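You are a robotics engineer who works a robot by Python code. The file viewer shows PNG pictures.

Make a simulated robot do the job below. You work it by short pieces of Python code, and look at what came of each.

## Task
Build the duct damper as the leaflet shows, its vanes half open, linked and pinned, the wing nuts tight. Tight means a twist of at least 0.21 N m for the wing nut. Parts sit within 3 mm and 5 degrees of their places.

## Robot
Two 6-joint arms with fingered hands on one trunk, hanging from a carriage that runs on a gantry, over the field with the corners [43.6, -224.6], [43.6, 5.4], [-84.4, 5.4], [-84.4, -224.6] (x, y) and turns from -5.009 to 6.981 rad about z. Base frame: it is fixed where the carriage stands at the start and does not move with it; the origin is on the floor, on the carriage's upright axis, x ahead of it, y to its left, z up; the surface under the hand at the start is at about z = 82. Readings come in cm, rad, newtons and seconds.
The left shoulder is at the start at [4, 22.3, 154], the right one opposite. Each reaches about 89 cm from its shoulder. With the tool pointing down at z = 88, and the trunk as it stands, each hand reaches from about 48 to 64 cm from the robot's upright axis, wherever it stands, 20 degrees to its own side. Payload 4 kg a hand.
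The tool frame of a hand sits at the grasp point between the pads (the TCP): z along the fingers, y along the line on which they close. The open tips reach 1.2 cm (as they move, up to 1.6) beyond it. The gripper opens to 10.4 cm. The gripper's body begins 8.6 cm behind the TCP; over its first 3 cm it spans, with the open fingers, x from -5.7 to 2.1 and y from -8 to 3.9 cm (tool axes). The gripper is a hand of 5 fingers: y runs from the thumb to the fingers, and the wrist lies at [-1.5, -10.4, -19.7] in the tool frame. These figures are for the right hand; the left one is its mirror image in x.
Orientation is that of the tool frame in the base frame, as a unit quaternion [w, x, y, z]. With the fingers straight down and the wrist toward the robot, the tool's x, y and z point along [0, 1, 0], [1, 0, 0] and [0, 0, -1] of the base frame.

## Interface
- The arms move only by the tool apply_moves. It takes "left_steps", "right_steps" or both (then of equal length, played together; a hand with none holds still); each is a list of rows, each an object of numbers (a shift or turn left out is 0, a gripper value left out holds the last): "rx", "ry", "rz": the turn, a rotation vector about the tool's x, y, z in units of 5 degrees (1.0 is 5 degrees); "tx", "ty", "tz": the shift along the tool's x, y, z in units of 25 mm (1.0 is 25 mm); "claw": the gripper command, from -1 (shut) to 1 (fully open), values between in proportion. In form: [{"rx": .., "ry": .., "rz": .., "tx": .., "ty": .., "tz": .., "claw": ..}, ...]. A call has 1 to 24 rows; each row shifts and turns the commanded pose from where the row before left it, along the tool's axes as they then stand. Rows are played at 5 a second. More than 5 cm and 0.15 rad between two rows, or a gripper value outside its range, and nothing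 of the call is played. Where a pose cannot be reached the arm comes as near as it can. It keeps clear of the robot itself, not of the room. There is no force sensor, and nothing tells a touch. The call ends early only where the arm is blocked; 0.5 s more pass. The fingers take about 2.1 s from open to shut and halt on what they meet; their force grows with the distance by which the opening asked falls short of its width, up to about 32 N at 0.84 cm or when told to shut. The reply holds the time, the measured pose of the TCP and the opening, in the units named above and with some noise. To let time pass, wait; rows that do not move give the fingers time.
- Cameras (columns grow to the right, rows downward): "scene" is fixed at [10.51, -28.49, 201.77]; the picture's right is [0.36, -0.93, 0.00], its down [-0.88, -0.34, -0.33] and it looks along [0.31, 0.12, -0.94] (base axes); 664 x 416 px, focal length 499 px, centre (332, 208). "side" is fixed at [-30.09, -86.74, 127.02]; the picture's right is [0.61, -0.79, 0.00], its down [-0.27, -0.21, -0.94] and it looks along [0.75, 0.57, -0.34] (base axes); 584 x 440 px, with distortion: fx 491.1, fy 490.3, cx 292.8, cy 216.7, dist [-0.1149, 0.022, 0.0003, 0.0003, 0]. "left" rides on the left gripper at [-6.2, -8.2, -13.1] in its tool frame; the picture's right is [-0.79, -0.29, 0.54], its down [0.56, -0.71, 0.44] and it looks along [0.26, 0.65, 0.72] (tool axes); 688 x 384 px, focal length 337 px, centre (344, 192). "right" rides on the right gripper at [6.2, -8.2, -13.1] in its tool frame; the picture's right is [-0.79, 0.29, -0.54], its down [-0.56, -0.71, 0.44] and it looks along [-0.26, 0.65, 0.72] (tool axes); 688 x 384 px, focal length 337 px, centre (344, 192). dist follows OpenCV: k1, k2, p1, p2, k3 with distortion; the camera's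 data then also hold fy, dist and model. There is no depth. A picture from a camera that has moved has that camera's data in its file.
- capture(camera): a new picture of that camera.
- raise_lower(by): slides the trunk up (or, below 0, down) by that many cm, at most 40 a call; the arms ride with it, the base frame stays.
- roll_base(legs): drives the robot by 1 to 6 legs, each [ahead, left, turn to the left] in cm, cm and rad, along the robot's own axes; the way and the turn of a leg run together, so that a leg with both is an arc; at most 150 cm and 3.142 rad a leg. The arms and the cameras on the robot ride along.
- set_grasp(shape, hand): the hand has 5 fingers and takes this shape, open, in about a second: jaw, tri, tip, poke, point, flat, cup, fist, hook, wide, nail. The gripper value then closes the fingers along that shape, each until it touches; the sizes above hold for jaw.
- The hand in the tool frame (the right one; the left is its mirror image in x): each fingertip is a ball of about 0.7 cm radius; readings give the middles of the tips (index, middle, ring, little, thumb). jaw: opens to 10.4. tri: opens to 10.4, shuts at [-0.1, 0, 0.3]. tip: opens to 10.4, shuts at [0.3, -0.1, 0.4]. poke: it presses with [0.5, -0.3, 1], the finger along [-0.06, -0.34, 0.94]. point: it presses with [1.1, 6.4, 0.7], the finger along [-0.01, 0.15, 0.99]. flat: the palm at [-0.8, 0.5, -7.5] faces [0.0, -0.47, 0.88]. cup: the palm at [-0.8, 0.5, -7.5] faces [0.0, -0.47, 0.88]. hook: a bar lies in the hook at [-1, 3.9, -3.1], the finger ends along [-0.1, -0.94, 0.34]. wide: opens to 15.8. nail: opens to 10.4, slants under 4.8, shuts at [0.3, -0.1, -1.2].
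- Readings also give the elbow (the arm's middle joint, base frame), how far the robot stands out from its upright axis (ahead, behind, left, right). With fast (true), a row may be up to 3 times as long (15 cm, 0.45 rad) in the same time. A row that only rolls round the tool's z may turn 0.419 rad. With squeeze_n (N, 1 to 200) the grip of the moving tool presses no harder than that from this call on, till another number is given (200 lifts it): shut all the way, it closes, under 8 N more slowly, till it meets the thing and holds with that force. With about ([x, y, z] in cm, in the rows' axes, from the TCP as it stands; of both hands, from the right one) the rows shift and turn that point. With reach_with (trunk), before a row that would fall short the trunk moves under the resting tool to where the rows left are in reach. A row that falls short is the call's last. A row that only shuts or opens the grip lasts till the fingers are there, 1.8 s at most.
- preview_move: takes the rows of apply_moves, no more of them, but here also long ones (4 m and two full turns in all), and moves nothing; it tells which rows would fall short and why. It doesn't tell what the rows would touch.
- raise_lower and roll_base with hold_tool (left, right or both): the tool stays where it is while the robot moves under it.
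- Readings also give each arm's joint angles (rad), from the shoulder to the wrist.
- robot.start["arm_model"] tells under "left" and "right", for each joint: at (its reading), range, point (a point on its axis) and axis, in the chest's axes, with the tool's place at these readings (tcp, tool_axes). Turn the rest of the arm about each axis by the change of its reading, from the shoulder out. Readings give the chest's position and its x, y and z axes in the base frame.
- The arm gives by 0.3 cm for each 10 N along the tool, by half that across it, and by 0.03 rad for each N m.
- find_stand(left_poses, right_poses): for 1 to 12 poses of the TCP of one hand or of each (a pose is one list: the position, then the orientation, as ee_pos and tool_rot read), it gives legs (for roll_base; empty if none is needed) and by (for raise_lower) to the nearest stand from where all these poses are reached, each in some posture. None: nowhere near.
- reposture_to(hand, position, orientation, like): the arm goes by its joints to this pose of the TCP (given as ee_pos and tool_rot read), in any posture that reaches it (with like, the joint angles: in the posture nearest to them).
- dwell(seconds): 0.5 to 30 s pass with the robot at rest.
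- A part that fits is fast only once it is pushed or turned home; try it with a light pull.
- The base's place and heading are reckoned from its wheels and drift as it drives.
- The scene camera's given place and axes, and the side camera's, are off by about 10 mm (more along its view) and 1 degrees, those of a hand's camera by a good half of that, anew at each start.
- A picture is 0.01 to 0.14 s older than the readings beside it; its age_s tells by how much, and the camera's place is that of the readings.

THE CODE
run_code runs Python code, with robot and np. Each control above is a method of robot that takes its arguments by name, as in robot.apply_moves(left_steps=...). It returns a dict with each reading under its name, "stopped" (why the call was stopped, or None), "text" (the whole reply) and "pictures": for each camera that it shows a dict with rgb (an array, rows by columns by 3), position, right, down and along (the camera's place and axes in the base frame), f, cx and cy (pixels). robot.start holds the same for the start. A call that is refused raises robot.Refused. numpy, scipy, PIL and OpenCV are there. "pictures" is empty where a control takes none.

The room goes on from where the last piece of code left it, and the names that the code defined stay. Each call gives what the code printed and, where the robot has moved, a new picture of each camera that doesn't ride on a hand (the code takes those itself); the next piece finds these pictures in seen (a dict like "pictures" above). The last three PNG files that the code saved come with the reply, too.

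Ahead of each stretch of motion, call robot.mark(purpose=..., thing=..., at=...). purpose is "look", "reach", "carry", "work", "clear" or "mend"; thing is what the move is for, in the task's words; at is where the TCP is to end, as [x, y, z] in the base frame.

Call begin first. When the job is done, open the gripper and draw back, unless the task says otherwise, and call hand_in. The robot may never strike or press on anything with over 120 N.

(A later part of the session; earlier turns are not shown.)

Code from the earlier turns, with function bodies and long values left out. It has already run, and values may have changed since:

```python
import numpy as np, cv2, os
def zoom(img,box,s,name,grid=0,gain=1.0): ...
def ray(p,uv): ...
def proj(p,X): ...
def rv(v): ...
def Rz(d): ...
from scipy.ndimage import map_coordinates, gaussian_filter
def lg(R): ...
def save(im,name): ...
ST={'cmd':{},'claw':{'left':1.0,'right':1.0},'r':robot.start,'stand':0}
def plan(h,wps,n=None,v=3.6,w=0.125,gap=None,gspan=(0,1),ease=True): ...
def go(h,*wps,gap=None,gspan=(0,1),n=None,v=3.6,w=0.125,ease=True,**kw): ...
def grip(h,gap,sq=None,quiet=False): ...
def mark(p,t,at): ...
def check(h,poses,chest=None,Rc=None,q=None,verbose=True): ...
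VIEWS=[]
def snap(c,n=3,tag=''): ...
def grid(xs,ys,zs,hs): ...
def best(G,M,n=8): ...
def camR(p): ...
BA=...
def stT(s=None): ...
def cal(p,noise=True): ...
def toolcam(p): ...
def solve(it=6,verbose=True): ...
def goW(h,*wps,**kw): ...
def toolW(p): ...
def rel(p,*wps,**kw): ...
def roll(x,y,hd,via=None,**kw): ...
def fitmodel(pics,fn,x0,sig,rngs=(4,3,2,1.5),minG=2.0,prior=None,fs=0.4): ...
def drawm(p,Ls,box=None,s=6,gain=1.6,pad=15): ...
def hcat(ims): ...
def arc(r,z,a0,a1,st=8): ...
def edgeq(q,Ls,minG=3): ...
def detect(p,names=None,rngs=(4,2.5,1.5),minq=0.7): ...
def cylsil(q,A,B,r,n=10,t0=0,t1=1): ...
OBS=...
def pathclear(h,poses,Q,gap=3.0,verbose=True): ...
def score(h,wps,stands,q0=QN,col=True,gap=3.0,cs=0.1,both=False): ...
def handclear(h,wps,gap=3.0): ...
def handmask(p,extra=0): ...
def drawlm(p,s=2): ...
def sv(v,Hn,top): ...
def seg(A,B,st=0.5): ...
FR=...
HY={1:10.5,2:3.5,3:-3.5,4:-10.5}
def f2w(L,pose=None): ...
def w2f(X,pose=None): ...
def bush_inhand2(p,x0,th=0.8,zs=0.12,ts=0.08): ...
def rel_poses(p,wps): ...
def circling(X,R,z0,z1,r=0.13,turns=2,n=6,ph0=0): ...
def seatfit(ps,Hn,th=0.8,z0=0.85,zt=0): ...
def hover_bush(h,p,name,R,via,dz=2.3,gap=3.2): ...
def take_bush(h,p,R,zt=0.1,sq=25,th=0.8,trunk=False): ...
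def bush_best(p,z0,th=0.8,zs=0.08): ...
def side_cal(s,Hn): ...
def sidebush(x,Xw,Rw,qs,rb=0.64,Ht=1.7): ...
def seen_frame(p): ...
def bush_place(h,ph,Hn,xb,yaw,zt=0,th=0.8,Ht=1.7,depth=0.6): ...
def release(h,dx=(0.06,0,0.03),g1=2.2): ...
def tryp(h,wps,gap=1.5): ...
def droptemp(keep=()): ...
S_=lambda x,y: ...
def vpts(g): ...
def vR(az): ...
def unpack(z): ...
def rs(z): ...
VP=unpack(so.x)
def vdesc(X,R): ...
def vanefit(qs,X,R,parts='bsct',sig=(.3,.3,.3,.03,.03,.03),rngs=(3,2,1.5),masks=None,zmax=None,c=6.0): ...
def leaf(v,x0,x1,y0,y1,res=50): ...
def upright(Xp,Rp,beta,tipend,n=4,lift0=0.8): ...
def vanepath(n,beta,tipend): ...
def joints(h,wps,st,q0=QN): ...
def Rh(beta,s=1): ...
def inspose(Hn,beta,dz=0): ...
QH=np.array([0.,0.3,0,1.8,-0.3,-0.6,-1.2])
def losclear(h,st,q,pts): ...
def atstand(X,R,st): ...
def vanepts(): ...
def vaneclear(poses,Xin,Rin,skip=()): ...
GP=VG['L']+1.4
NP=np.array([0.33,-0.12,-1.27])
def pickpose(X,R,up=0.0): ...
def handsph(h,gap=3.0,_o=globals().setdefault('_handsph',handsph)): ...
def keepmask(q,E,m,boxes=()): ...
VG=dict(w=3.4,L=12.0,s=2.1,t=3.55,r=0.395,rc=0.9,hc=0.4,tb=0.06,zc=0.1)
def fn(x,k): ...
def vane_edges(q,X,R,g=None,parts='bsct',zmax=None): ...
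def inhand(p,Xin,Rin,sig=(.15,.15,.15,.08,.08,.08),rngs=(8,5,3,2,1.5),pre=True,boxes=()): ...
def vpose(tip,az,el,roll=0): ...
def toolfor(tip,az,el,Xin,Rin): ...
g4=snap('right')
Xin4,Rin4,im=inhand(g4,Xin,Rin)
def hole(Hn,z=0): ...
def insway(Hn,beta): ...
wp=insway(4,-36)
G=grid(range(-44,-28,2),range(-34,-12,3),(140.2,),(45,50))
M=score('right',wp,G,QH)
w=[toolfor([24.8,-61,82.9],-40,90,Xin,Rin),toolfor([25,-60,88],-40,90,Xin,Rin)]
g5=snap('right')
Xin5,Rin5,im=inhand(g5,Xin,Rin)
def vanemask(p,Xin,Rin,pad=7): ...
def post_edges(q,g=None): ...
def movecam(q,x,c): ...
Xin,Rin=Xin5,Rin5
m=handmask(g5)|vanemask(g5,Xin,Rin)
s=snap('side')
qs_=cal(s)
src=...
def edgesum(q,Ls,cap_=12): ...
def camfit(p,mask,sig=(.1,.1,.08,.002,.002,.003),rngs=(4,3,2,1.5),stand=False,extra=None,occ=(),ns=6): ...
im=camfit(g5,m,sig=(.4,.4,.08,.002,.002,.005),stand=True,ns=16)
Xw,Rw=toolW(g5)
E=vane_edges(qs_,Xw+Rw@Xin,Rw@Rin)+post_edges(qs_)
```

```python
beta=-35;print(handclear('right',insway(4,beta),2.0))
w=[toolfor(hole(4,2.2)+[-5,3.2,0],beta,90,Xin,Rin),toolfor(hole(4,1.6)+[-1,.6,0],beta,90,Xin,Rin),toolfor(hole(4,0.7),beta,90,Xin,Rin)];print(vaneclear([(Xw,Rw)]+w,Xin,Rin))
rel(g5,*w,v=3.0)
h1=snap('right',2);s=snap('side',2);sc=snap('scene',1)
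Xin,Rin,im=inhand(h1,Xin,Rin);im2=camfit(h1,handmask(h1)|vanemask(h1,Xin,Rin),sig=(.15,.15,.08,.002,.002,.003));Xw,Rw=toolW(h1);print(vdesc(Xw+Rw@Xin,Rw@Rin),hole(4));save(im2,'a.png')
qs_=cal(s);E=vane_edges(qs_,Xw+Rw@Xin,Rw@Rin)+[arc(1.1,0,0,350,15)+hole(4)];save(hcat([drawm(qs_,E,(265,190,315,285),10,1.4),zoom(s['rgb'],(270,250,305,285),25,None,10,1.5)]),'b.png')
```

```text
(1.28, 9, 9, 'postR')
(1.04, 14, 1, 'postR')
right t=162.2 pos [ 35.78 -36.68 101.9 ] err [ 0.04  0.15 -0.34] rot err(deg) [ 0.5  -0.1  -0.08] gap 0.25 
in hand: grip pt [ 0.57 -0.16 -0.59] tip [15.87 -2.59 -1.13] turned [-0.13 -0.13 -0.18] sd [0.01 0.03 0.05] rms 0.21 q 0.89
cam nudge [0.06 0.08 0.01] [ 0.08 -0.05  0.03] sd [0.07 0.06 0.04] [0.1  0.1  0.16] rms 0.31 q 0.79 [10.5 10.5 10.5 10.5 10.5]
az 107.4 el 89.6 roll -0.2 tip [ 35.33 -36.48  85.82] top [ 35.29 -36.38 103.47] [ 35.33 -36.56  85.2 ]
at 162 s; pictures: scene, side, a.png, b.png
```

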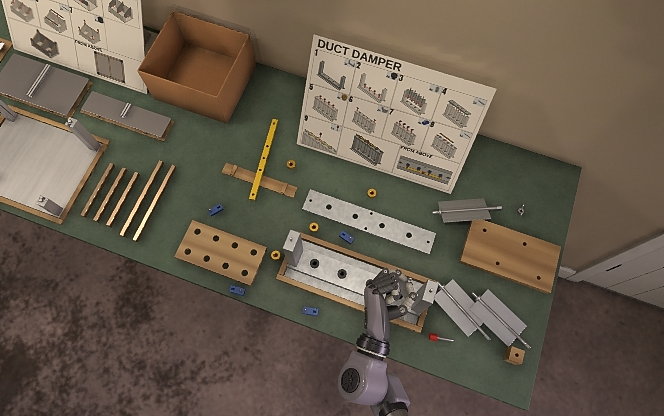

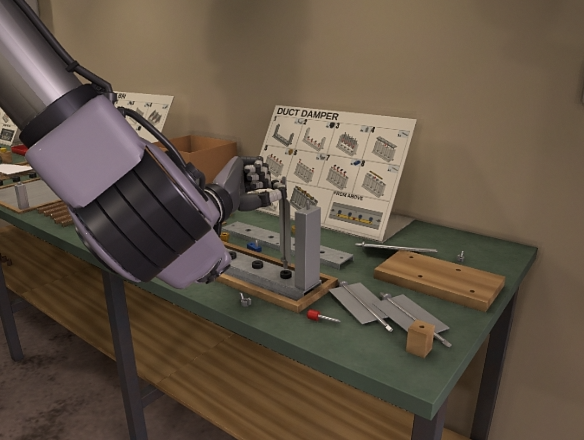

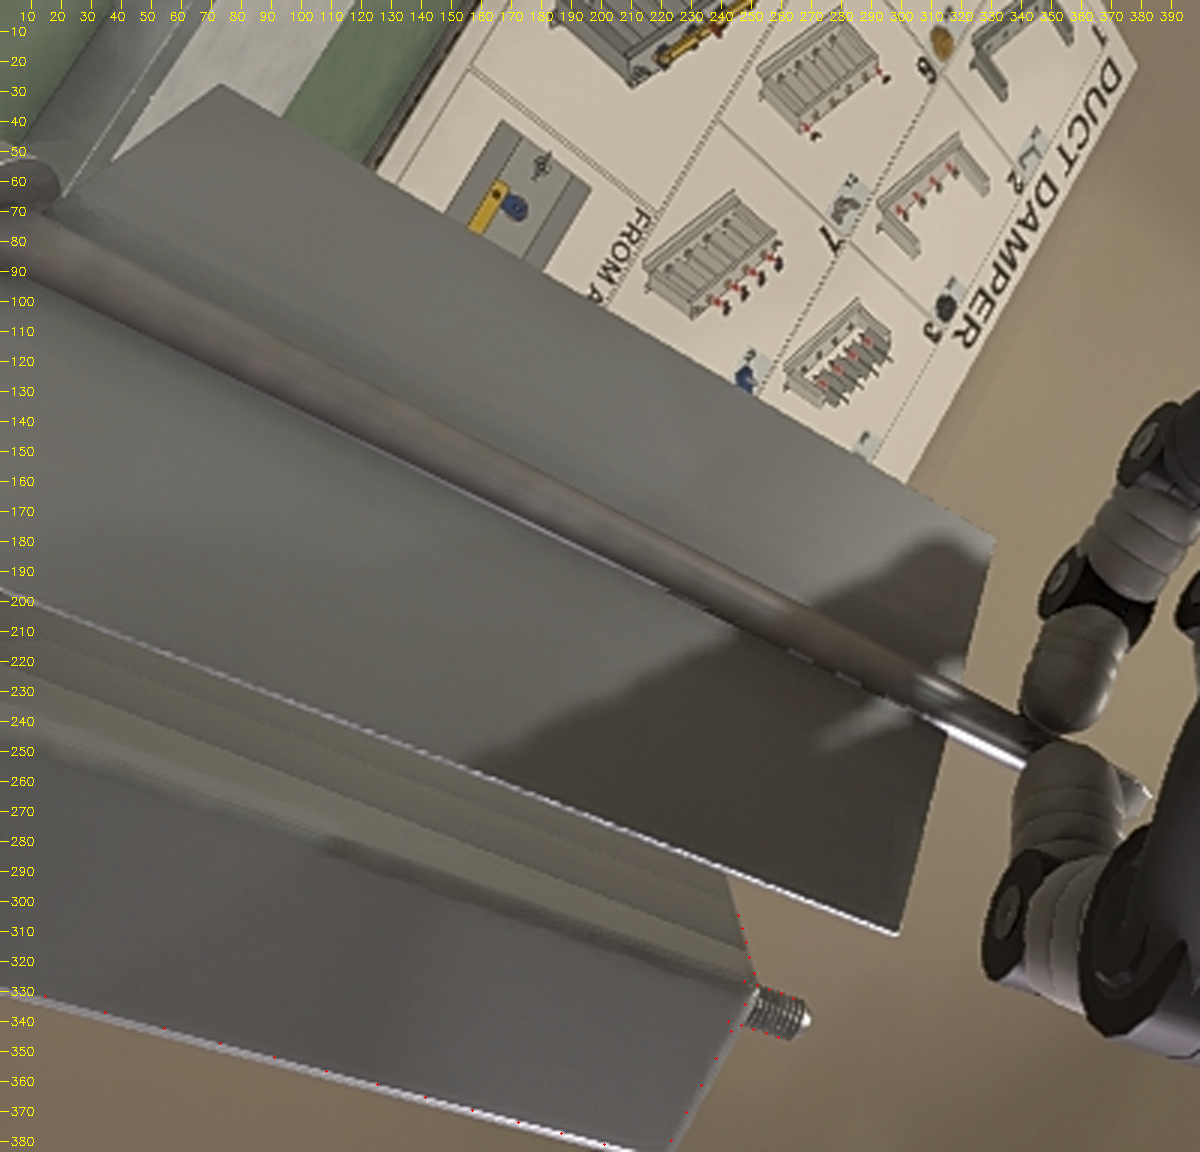

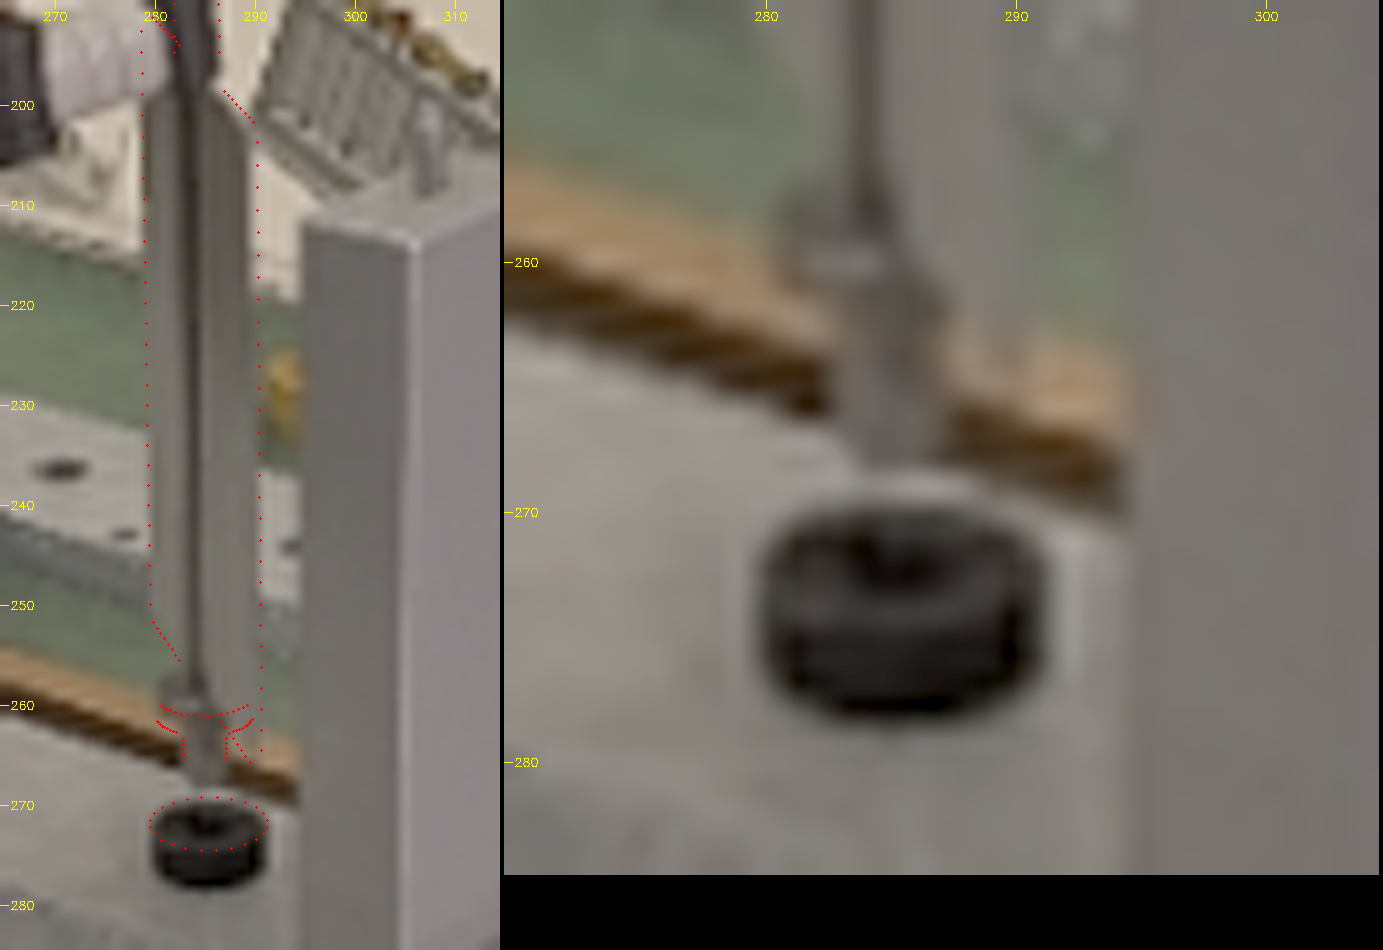

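```python
H4=hole(4)+[0.02,0,0]
rel(h1,toolfor(H4+[0,0,0.3],beta,90,Xin,Rin),toolfor(H4+[0,0,-0.75],beta,90,Xin,Rin),v=0.5,n=5)
def vstate(Hn,draw=True):
    global Xin,Rin
    h=snap('right',2);s=snap('side',2);Xin,Rin,im=inhand(h,Xin,Rin);im2=camfit(h,handmask(h)|vanemask(h,Xin,Rin),sig=(.12,.12,.08,.002,.002,.003),ns=3);Xw,Rw=toolW(h);X,R=Xw+Rw@Xin,Rw@Rin
    print('tip-hole',X-R[:,2]*VG['s']-hole(Hn),'axis',R[:,2],'blade az',np.degrees(np.arctan2(R[1,0],R[0,0])).round(1),h['tips'][[0,4]].tolist())
    q=cal(s);u,v=proj(q,hole(Hn)).astype(int);E=vane_edges(q,X,R)+[arc(1.1,0,0,350,15)+hole(Hn)]
    save(hcat([drawm(q,E,(u-20,v-90,u+25,v+10),8,1.4),zoom(s['rgb'],(u-15,v-22,u+15,v+10),25,None,10,1.5)]),'b.png');save(im2,'a.png');return h
h2=vstate(4)
```

```text
right t=163.4 pos [ 35.75 -36.95 100.65] err [-0.04  0.05 -0.22] rot err(deg) [0.56 0.   0.06] gap 0.21 
in hand: grip pt [ 0.58 -0.11 -0.56] tip [15.88 -2.49 -1.15] turned [ 3.73 -0.42  0.06] sd [0.01 0.03 0.04] rms 0.19 q 0.82
cam nudge [-0.07 -0.07 -0.08] [-0.02  0.05 -0.02] sd [0.06 0.05 0.04] [0.09 0.1  0.16] rms 0.20 q 0.90 [10.5 10.3 10.3]
tip-hole [-0.11  0.01 -0.79] axis [ 0.   -0.01  1.  ] blade az 50.2 [[0.59, 0.62, -1.08], [0.09, -1.04, -1.32]]
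at 163 s; pictures: scene, side, b.png, a.png
```

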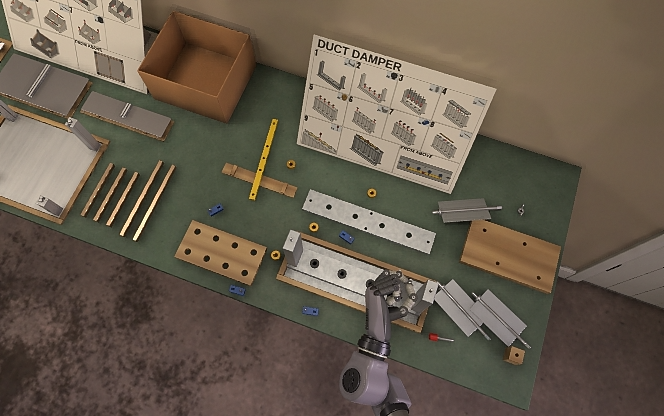

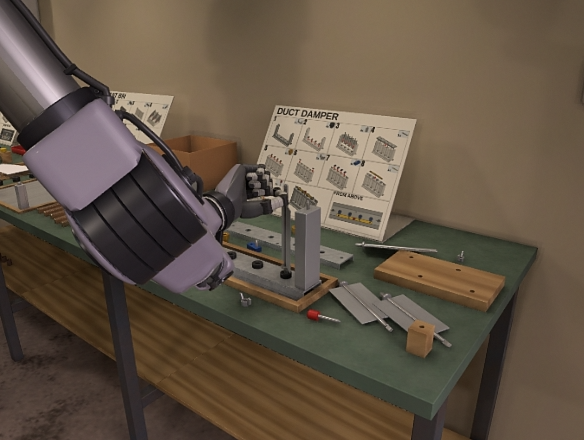

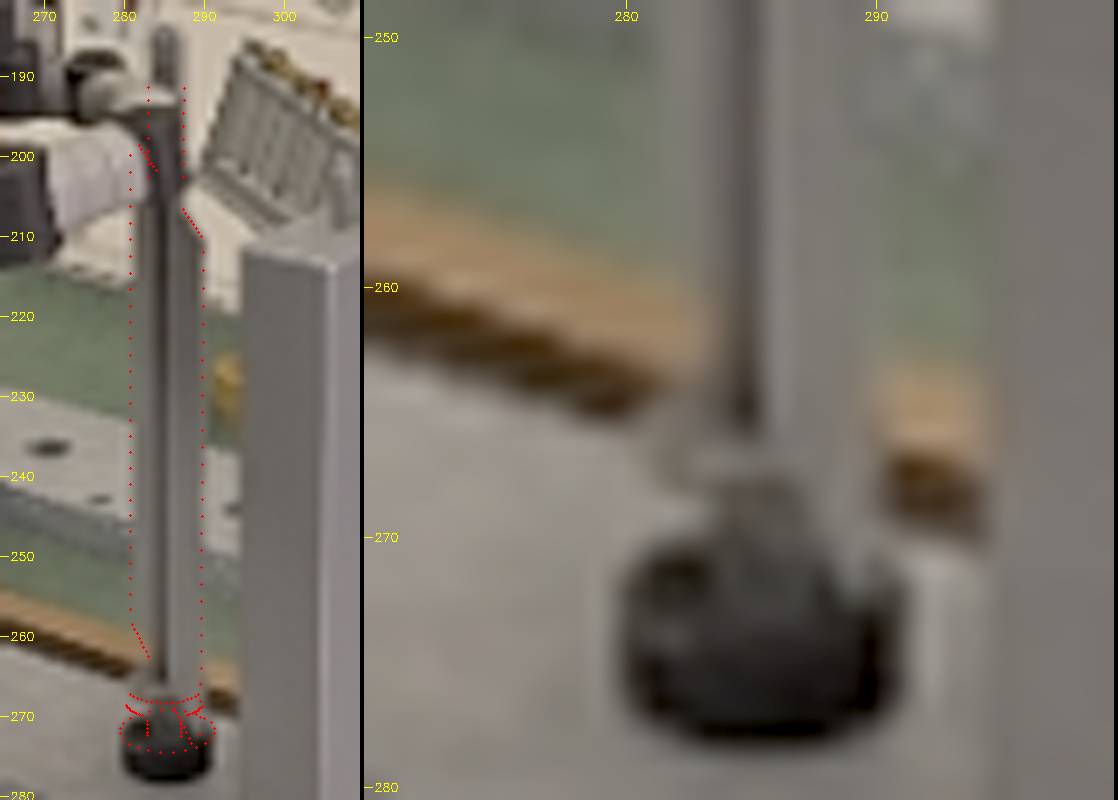

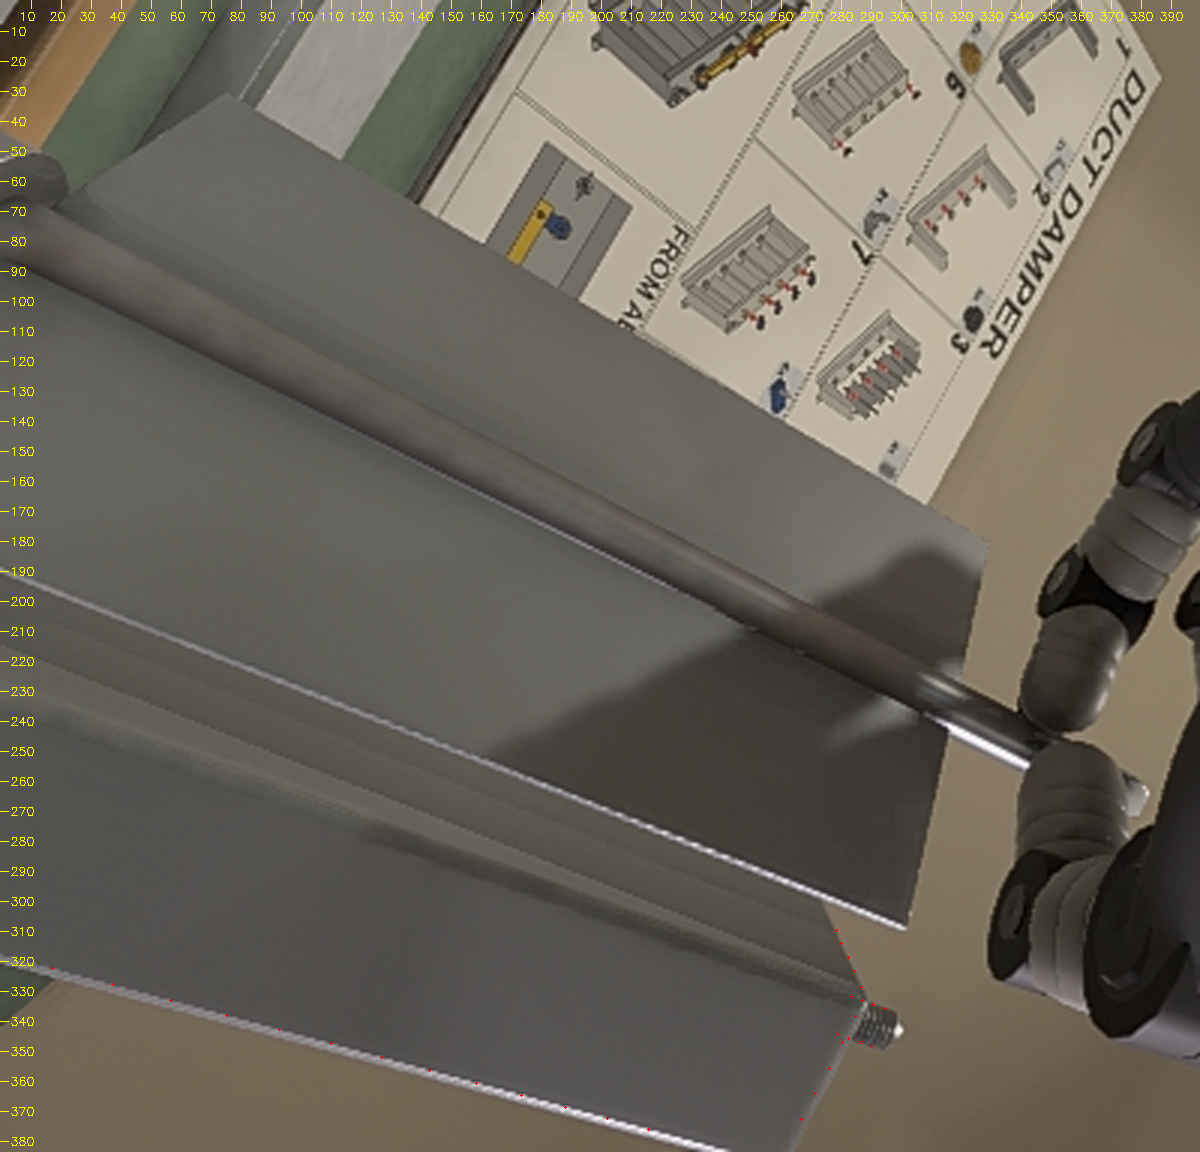

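```python
X,R=ST['cmd']['right'];mark('carry','vane',X+[0,0,-1])
go('right',X+[0.03,0.03,-0.98],v=0.4,n=4)
h3=vstate(4)
```

```text
right t=164.7 pos [ 35.69 -36.92  99.69] err [-0.13  0.05 -0.2 ] rot err(deg) [0.56 0.   0.06] gap 0.21 
in hand: grip pt [ 0.57 -0.11 -0.57] tip [15.87 -2.57 -1.1 ] turned [-0.1  -0.2  -0.27] sd [0.01 0.03 0.04] rms 0.21 q 0.78
cam nudge [ 0.03  0.06 -0.1 ] [-0.01  0.06  0.06] sd [0.07 0.05 0.05] [0.09 0.1  0.16] rms 0.27 q 0.87 [10.4 10.4 10.4]
tip-hole [-0.07 -0.   -1.69] axis [ 0. -0.  1.] blade az 50.4 [[0.59, 0.62, -1.08], [0.09, -1.04, -1.32]]
at 165 s; pictures: scene, side, b.png, a.png
```

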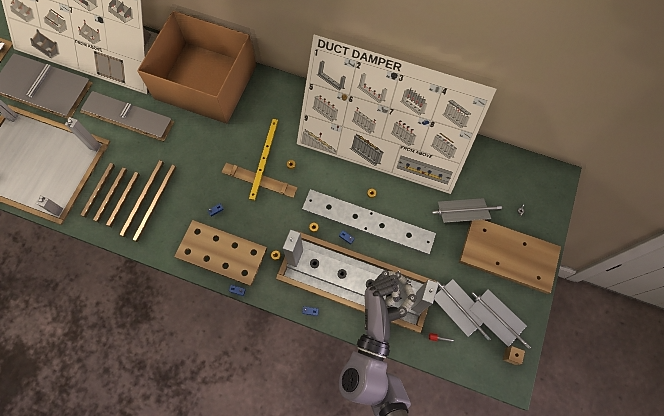

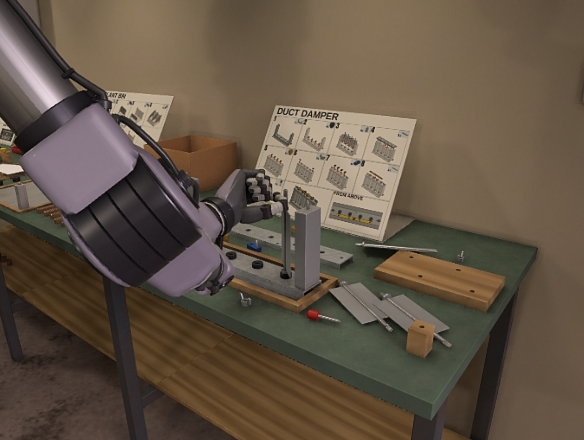

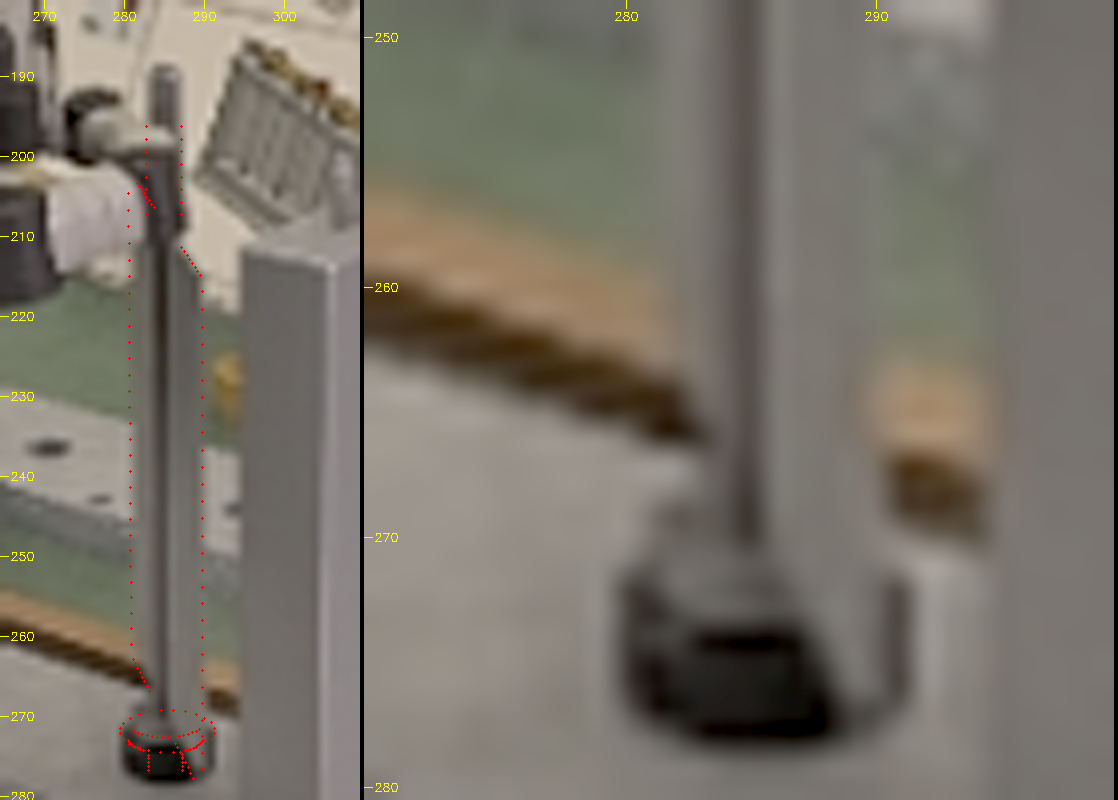

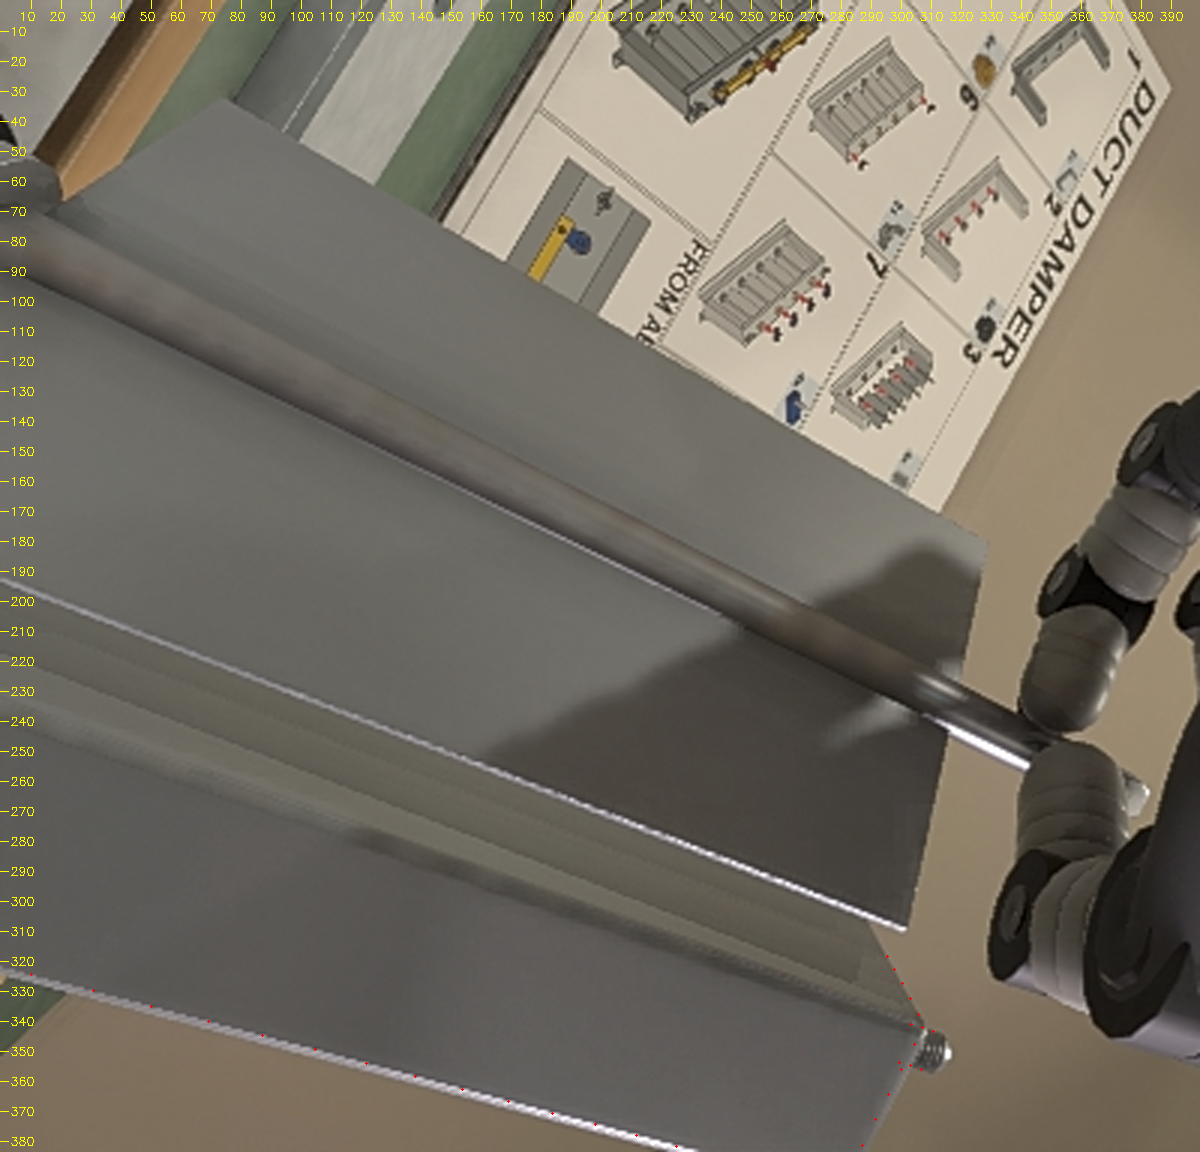

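```python
def raisepath(X,R,tipend,beta,Xi=None,Ri=None):
    u=R[:,2];az=np.degrees(np.arctan2(u[1],u[0]));tip=X-u*VG['s'];te=np.array(tipend,float)
    Xi=Xin if Xi is None else Xi;Ri=Rin if Ri is None else Ri;a0=az+10
    out=[toolfor(tip+(te-tip)*f+[0,0,dz],a,e,Xi,Ri) for f,dz,a,e in((0.1,0,az+4,10),(0.55,0.1,a0,22),(1,0,a0,38),(1,0,a0+(beta-a0)*.35,55),(1,0,a0+(beta-a0)*.7,73),(1,0.4,beta,90))]
    return out
v3b=vpose([42.0,-52.8,83.1],-102,-1.9);cur=np.array([[-37.95,-25.66,140.26,49.55]])
OBS['V4']=(32.9,37.8,-39.4,-33.7,85,97.8);OBS['S4']=(34.9,35.8,-37,-36.1,97,101.4)
G=np.vstack([cur,grid(range(-44,-26,3),range(-52,-20,4),(140.2,),(50,))])
for nm,(X,R),te,Hn in(('v3',v3b,[41,-58.5,82.4],3),('v4',VP['v4'],[38.5,-55,82.4],2)):
    Xp,Rp=pickpose(X,R,0.3);wp=[(Xp+[0,0,10],Rp),(Xp,Rp)]+raisepath(X,R,te,-35);M=score('right',wp,G);M2=score('right',insway(Hn,-35),G,QH)
    print(nm,handclear('right',wp,1.0),'here',M[0],M2[0]);best(G,M,3);best(G,np.minimum(M,M2),3)
    print(joints('right',wp,cur[0])[::3])
```

```text
v3 (0.53, 7, 1, 'table') here -0.3051594979295523 0.5071117946468982
[-38.  -52.  140.2  50. ] 0.51
[-41.  -52.  140.2  50. ] 0.46
[-35.  -52.  140.2  50. ] 0.46
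[-41.  -40.  140.2  50. ] 0.29
[-41.  -44.  140.2  50. ] 0.24
[-38.  -40.  140.2  50. ] 0.23
[[-0.76  1.23  0.    1.01  1.02 -0.2   1.02  0.    0.05]
 [ 0.78  0.94  0.    0.03  0.92 -0.19 -0.39 23.8  -2.38]
 [ 2.97  1.43  0.    0.03 -0.59 -0.34 -2.96 62.53 -6.25]
 [-0.41  0.94  0.    0.89 -1.14 -0.69  1.37  0.    0.51]]
v4 (-0.63, 7, 26, 'block') here -1.2730293038503446 0.3620800050596906
[-41.  -44.  140.2  50. ] 0.56
[-41.  -48.  140.2  50. ] 0.54
[-41.  -40.  140.2  50. ] 0.53
[-44.  -32.  140.2  50. ] 0.36
[-44.  -28.  140.2  50. ] 0.32
[-41.  -32.  140.2  50. ] 0.3
[[-1.15  1.45  0.    1.42  0.24 -0.51  2.47  0.87 -0.09]
 [-1.15  1.45  0.    1.4   0.22 -0.43  3.   15.48 -1.55]
 [-0.3   0.91  0.    1.09 -0.16 -1.16  1.05  0.    0.54]
 [-0.43  0.88  0.    1.08 -0.94 -0.88  1.11  0.    0.57]]
at 165 s; pictures: none, as the robot has not moved
```

```python
qa,qb,qc=cal(VIEWS[96]),cal(VIEWS[97]),cal(VIEWS[100])
for uvs in(((139.5,300.5),(164.8,240),(193.5,190)),((187,328.5),(232.5,283),(280.5,251)),((93,357),(99,315),(107,284))):
    A=[];b=[]
    for q,uv in zip((qa,qb,qc),uvs):
        o,d=ray(q,uv);d=d/np.linalg.norm(d);Pm=np.eye(3)-np.outer(d,d);A.append(Pm);b.append(Pm@o)
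    print(np.linalg.lstsq(np.vstack(A),np.concatenate(b),rcond=None)[0])
sc=snap('scene');sd_=snap('side');qs=[cal(sc),cal(sd_)];ims=[]
for n in('v3','v4'):
    VP[n],im=vanefit(qs,*VP[n],rngs=(3,2,1.5),sig=(.3,.3,.05,.02,.02,.02));ims+=im
save(hcat(ims),'a.png')
```

```text
[ 29.87 -63.55  86.44]
[ 32.73 -63.67  86.71]
[ 29.85 -66.55  86.69]
az -115.2 el -2.3 roll -1.2 tip [ 42.17 -52.85  83.17] top [ 34.67 -68.81  82.47] sd [0.02 0.02 0.03] [0.29 0.34 0.26] rms 0.33 q [0.85, 0.62]
az -119.1 el -1.8 roll -0.5 tip [ 41.79 -44.2   83.09] top [ 33.23 -59.62  82.54] sd [0.03 0.02 0.02] [0.29 0.3  0.22] rms 0.31 q [0.82, 0.64]
at 165 s; pictures: a.png
```

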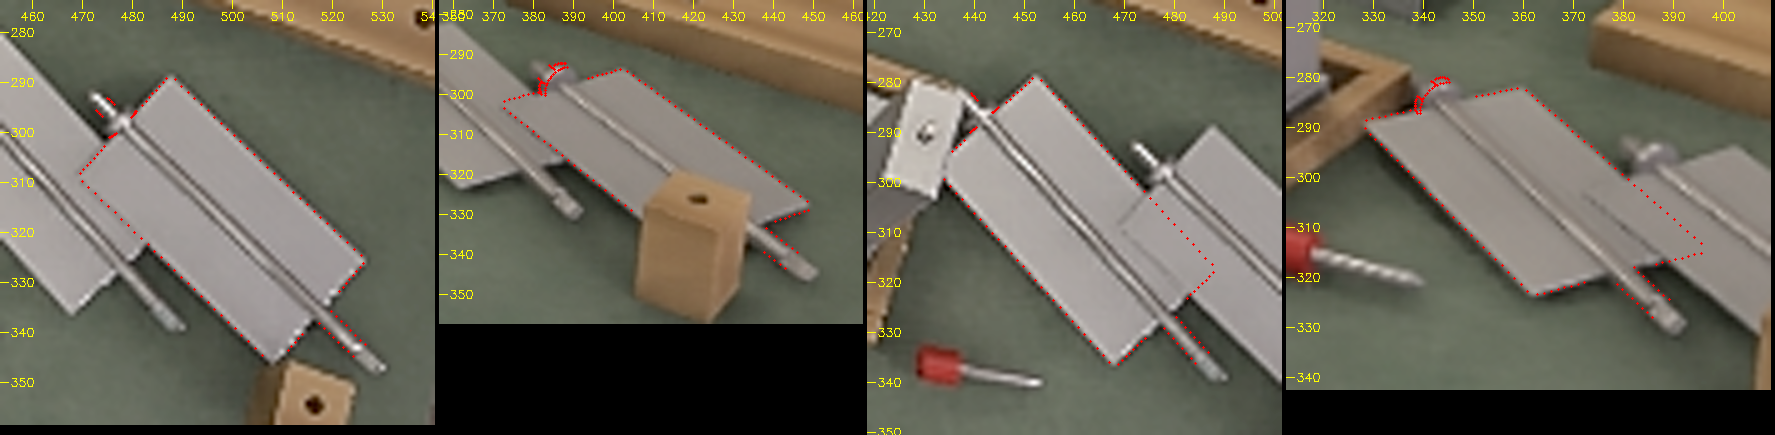

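```python
OBS['block']=(29.8,32.8,-66.65,-63.55,82,86.7)
def pickpose(X,R,up=0.0,pre=-10,gp=None):
    u=R[:,2];x=-u;y=np.cross([0,0,-1.],x);y/=np.linalg.norm(y);Rt=Rz(pre)@np.c_[x,y,np.cross(x,y)]
    return X+u*(gp or GP)-Rt@(NP+[0,0,up]),Rt
st=(-38,-52,50);Xd,Rdg=pickpose(*VP['v3'],0.85,-12,9.8);print(Xd,handclear('right',[(Xd+[0,0,5],Rdg),(Xd,Rdg)],2.0))
X,R=ST['cmd']['right'];Xa,Ra=atstand([Xd[0]-3,Xd[1]+1,104.5],Rdg,st);print(Xa)
wps=[(X-R[:,2]*4+[0,0,1.5],R),(X-R[:,2]*6+[0,0,6],R@rv(lg(R.T@Ra)*0.25)),(Xa,Ra)]
ps_=plan('right',wps);Q,E=check('right',ps_);pathclear('right',ps_[3:],Q[3:],2.0)
```

```text
[ 37.02 -63.93  82.26] (0.97, 4, 30, 'block')
[ 33.98 -37.13 104.5 ]
right max err 0.01 margins [0.83 0.84 0.62 1.29 0.28 1.16] min|q5| 0.91 max dq 0.18 end [-0.25  1.12  0.    1.89  0.44 -1.6   1.85]
right clearance 4.53 row 16 sphere 0 S4
at 165 s; pictures: none, as the robot has not moved
```

```python
mark('clear','vane',wps[0][0])
grip('right',2.0,quiet=True)
go('right',wps[0],v=2.0,minclear=-2)
h=snap('right',2);Xi,Ri,im=inhand(h,Xin+R.T@(R[:,2]*4-[0,0,1.5]),Rin);camfit(h,handmask(h)|vanemask(h,Xi,Ri),sig=(.12,.12,.08,.002,.002,.003),ns=3);Xw,Rw=toolW(h);VI={4:(Xw+Rw@Xi,Rw@Ri)};print(VI[4][0]-hole(4),VI[4][1][:,2]);save(im,'b.png')
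mark('reach','vane',Xd)
go('right',*wps[1:])
roll(*st)
goW('right',(Xd+[0,0,6],Rdg))
p=snap('right');print(detect(p,['B1','B2','B3','B4'],rngs=(5,3,2,1.5)));save(drawlm(p),'a.png')
```

```text
right t=167.6 pos [ 32.56 -34.52 101.07] err [ 0.01  0.15 -0.16] rot err(deg) [0.41 0.05 0.05] gap 1.95 
in hand: grip pt [ 2.13 -0.38  3.41] tip [17.43 -2.81  2.88] turned [ 0.37 -0.05  0.08] sd [0.01 0.03 0.07] rms 0.23 q 0.85
cam nudge [-0.01 -0.05 -0.12] [ 0.01  0.07 -0.01] sd [0.03 0.05 0.04] [0.09 0.1  0.15] rms 0.22 q 0.89 [11.  10.9  9.5]
[-0.05 -0.02  0.3 ] [ 0.01 -0.    1.  ]
right t=172.5 pos [ 34.05 -37.2  104.38] err [ 0.07 -0.07 -0.12] rot err(deg) [0.5  0.09 0.01] gap 1.95 
legs [[-20.31, -17.03, 0.01]] chest [-37.9  -52.27 140.28] 50.3 [-37.94, -52.58, 0.876] None
left t=174.7 pos [-38.43   9.14 102.66] err [-0.02 -0.22 -0.03] rot err(deg) [ 0.19 -0.14 -0.31] gap 3.36 
right t=174.7 pos [ 34.04 -62.87 104.34] err [-0.11 -0.06 -0.17] rot err(deg) [0.49 0.07 0.02] gap 1.95 
right t=177.1 pos [ 36.82 -63.86  87.96] err [-0.22  0.02 -0.3 ] rot err(deg) [0.49 0.08 0.18] gap 1.95 
['B2', 'B3', 'B4']
at 177 s; pictures: scene, side, b.png, a.png
```

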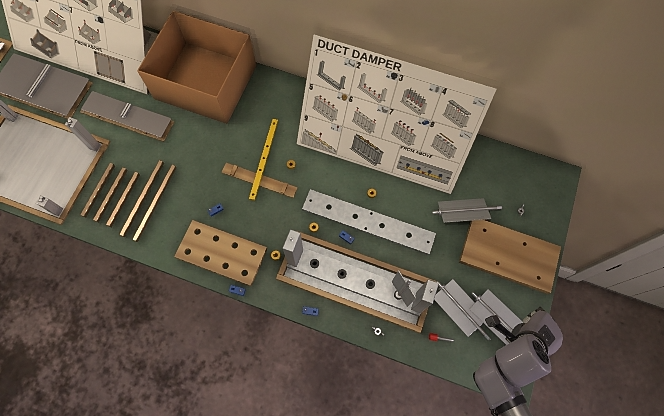

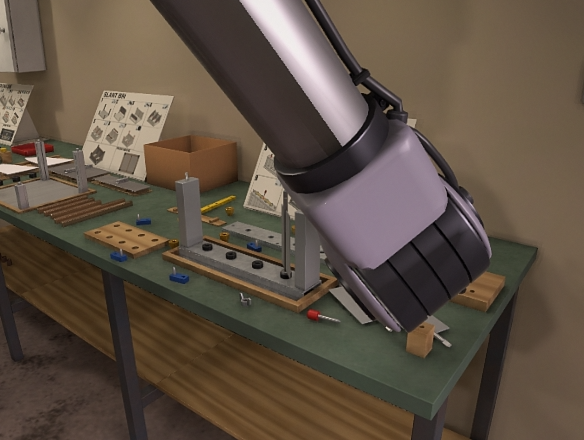

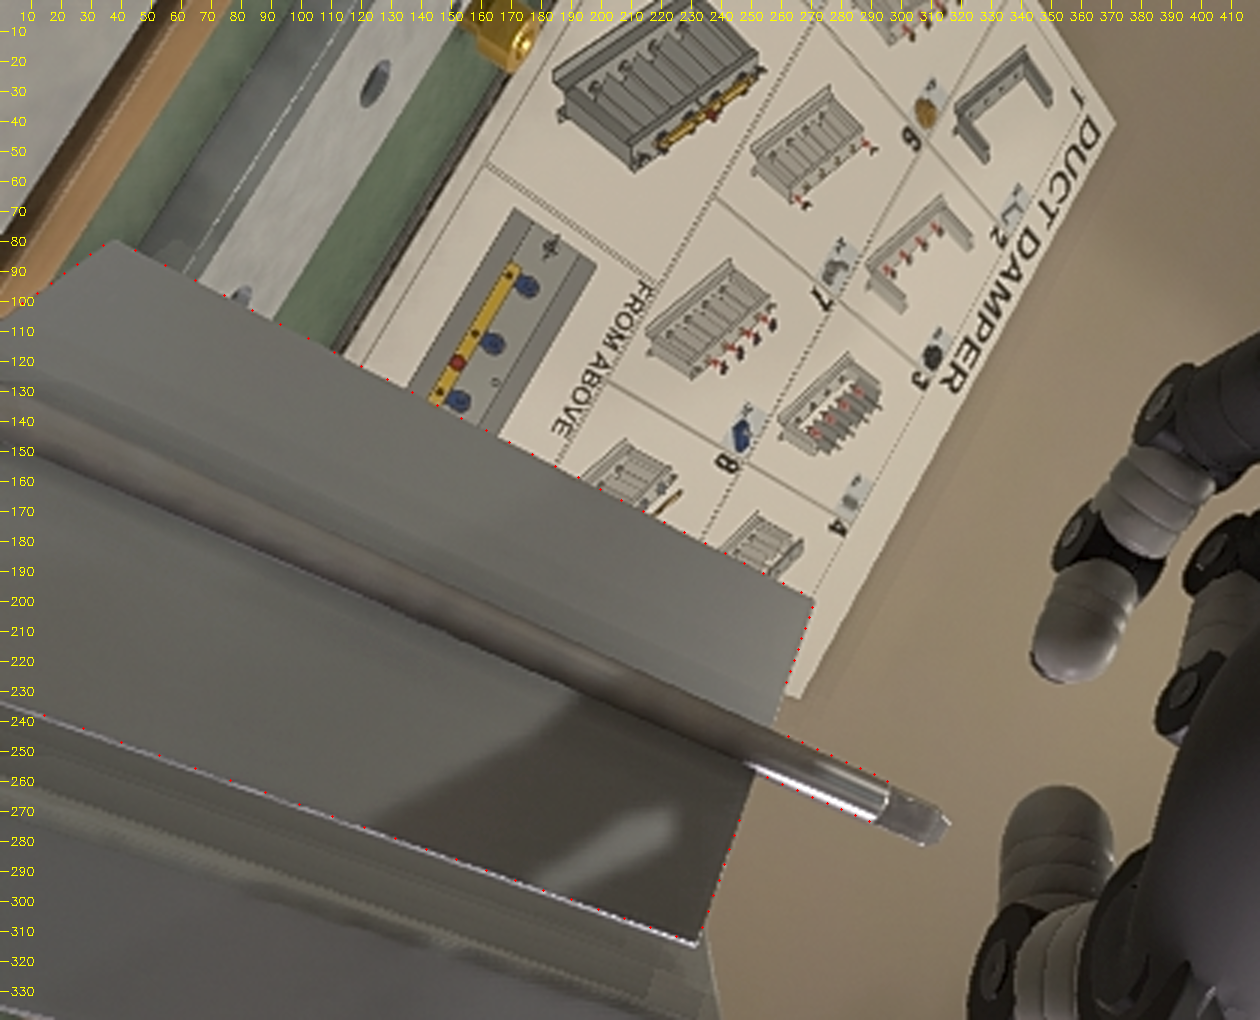

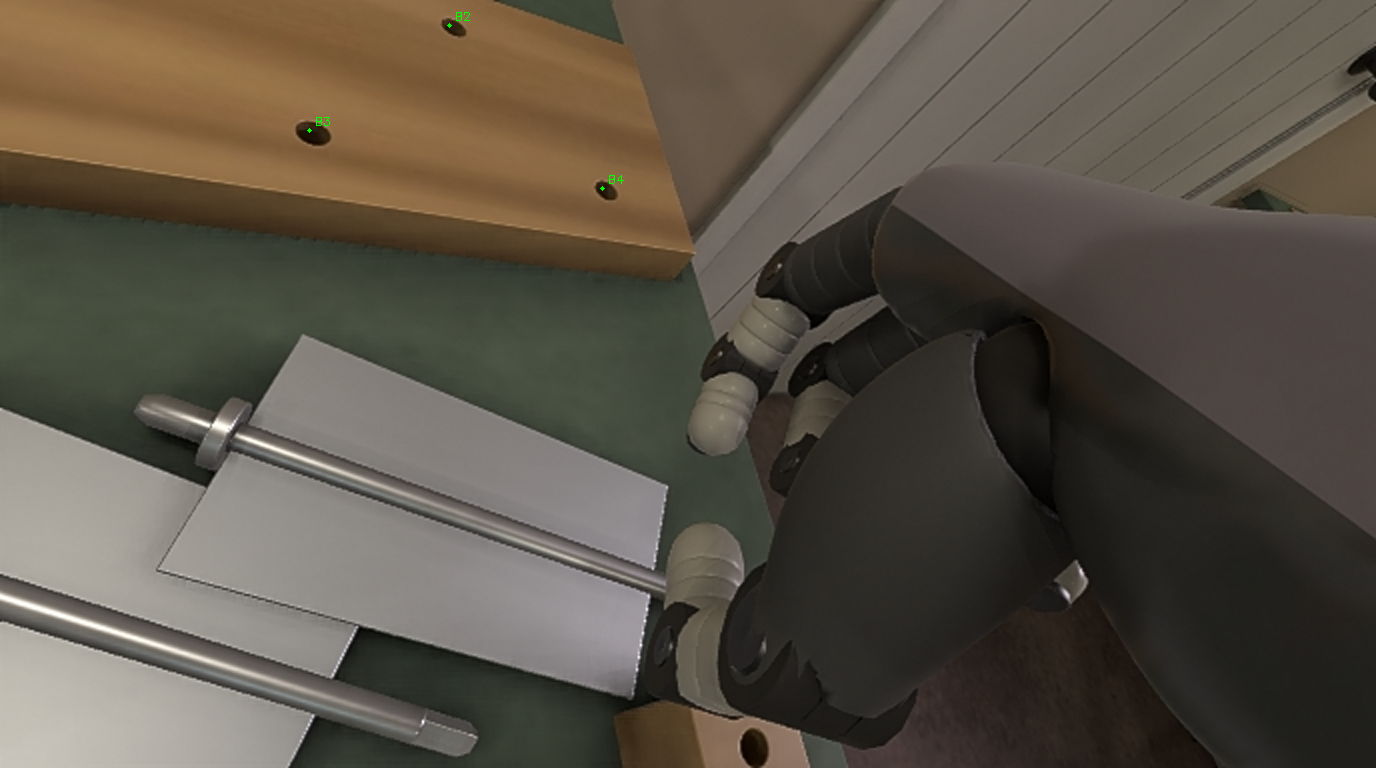

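```python
solve(3,1);print(BA['stand'][ST['stand']])
q=cal(p);VP['v3'],ims=vanefit([q],*VP['v3'],masks=[handmask(p)],rngs=(6,4,3,2,1.5),sig=(.3,.3,.15,.03,.03,.03))
Xd,Rdg=pickpose(*VP['v3'],0.8,-12,9.8);u=VP['v3'][1][:,2];nrm=Rz(96)@(u*[1,1,0]);print(Xd,nrm)
Xe=Xd+nrm*3.5;Re=Rz(6)@Rdg
X3,R3=VP['v3'];v3n=(X3,Rz(14)@R3);Xp,Rp=pickpose(*v3n,0.3)
wps=[(Xd+[0,0,1.5],Rdg),(Xd,Rdg),(Xe,Re),(Xe-nrm*0.6+[0,0,0.9],Re),(Xp+[0,0,2.0],Rp)];print(handclear('right',wps,2.0))
mark('work','vane',Xe)
rel(p,*wps[:2],v=2.0,quiet=True);rel(p,*wps[2:3],v=1.0,quiet=True)
mark('reach','vane',Xp);rel(p,*wps[3:],v=1.5)
p=snap('right');print(detect(p,['B1','B2','B3','B4']));solve(2,0);save(drawlm(p),'a.png')
```

```text
n 308 median px 0.09 view rms [0.05 0.04 0.04] [0.04 0.06 0.06]
outliers []
[ 0.03 -0.04  0.  ]
az -115.2 el -2.0 roll -0.6 tip [ 42.19 -52.85  83.07] top [ 34.67 -68.81  82.46] sd [0.03 0.01 0.09] [0.49 0.64 0.16] rms 0.26 q [0.93]
[ 37.02 -63.93  82.18] [ 0.94 -0.33  0.  ]
(0.91, 1, 30, 'block')
right t=181.4 pos [ 38.7  -67.98  83.49] err [-0.18  0.2  -0.27] rot err(deg) [ 0.31  0.04 -0.26] gap 1.96 
['B4']
at 181 s; pictures: scene, side, a.png
```

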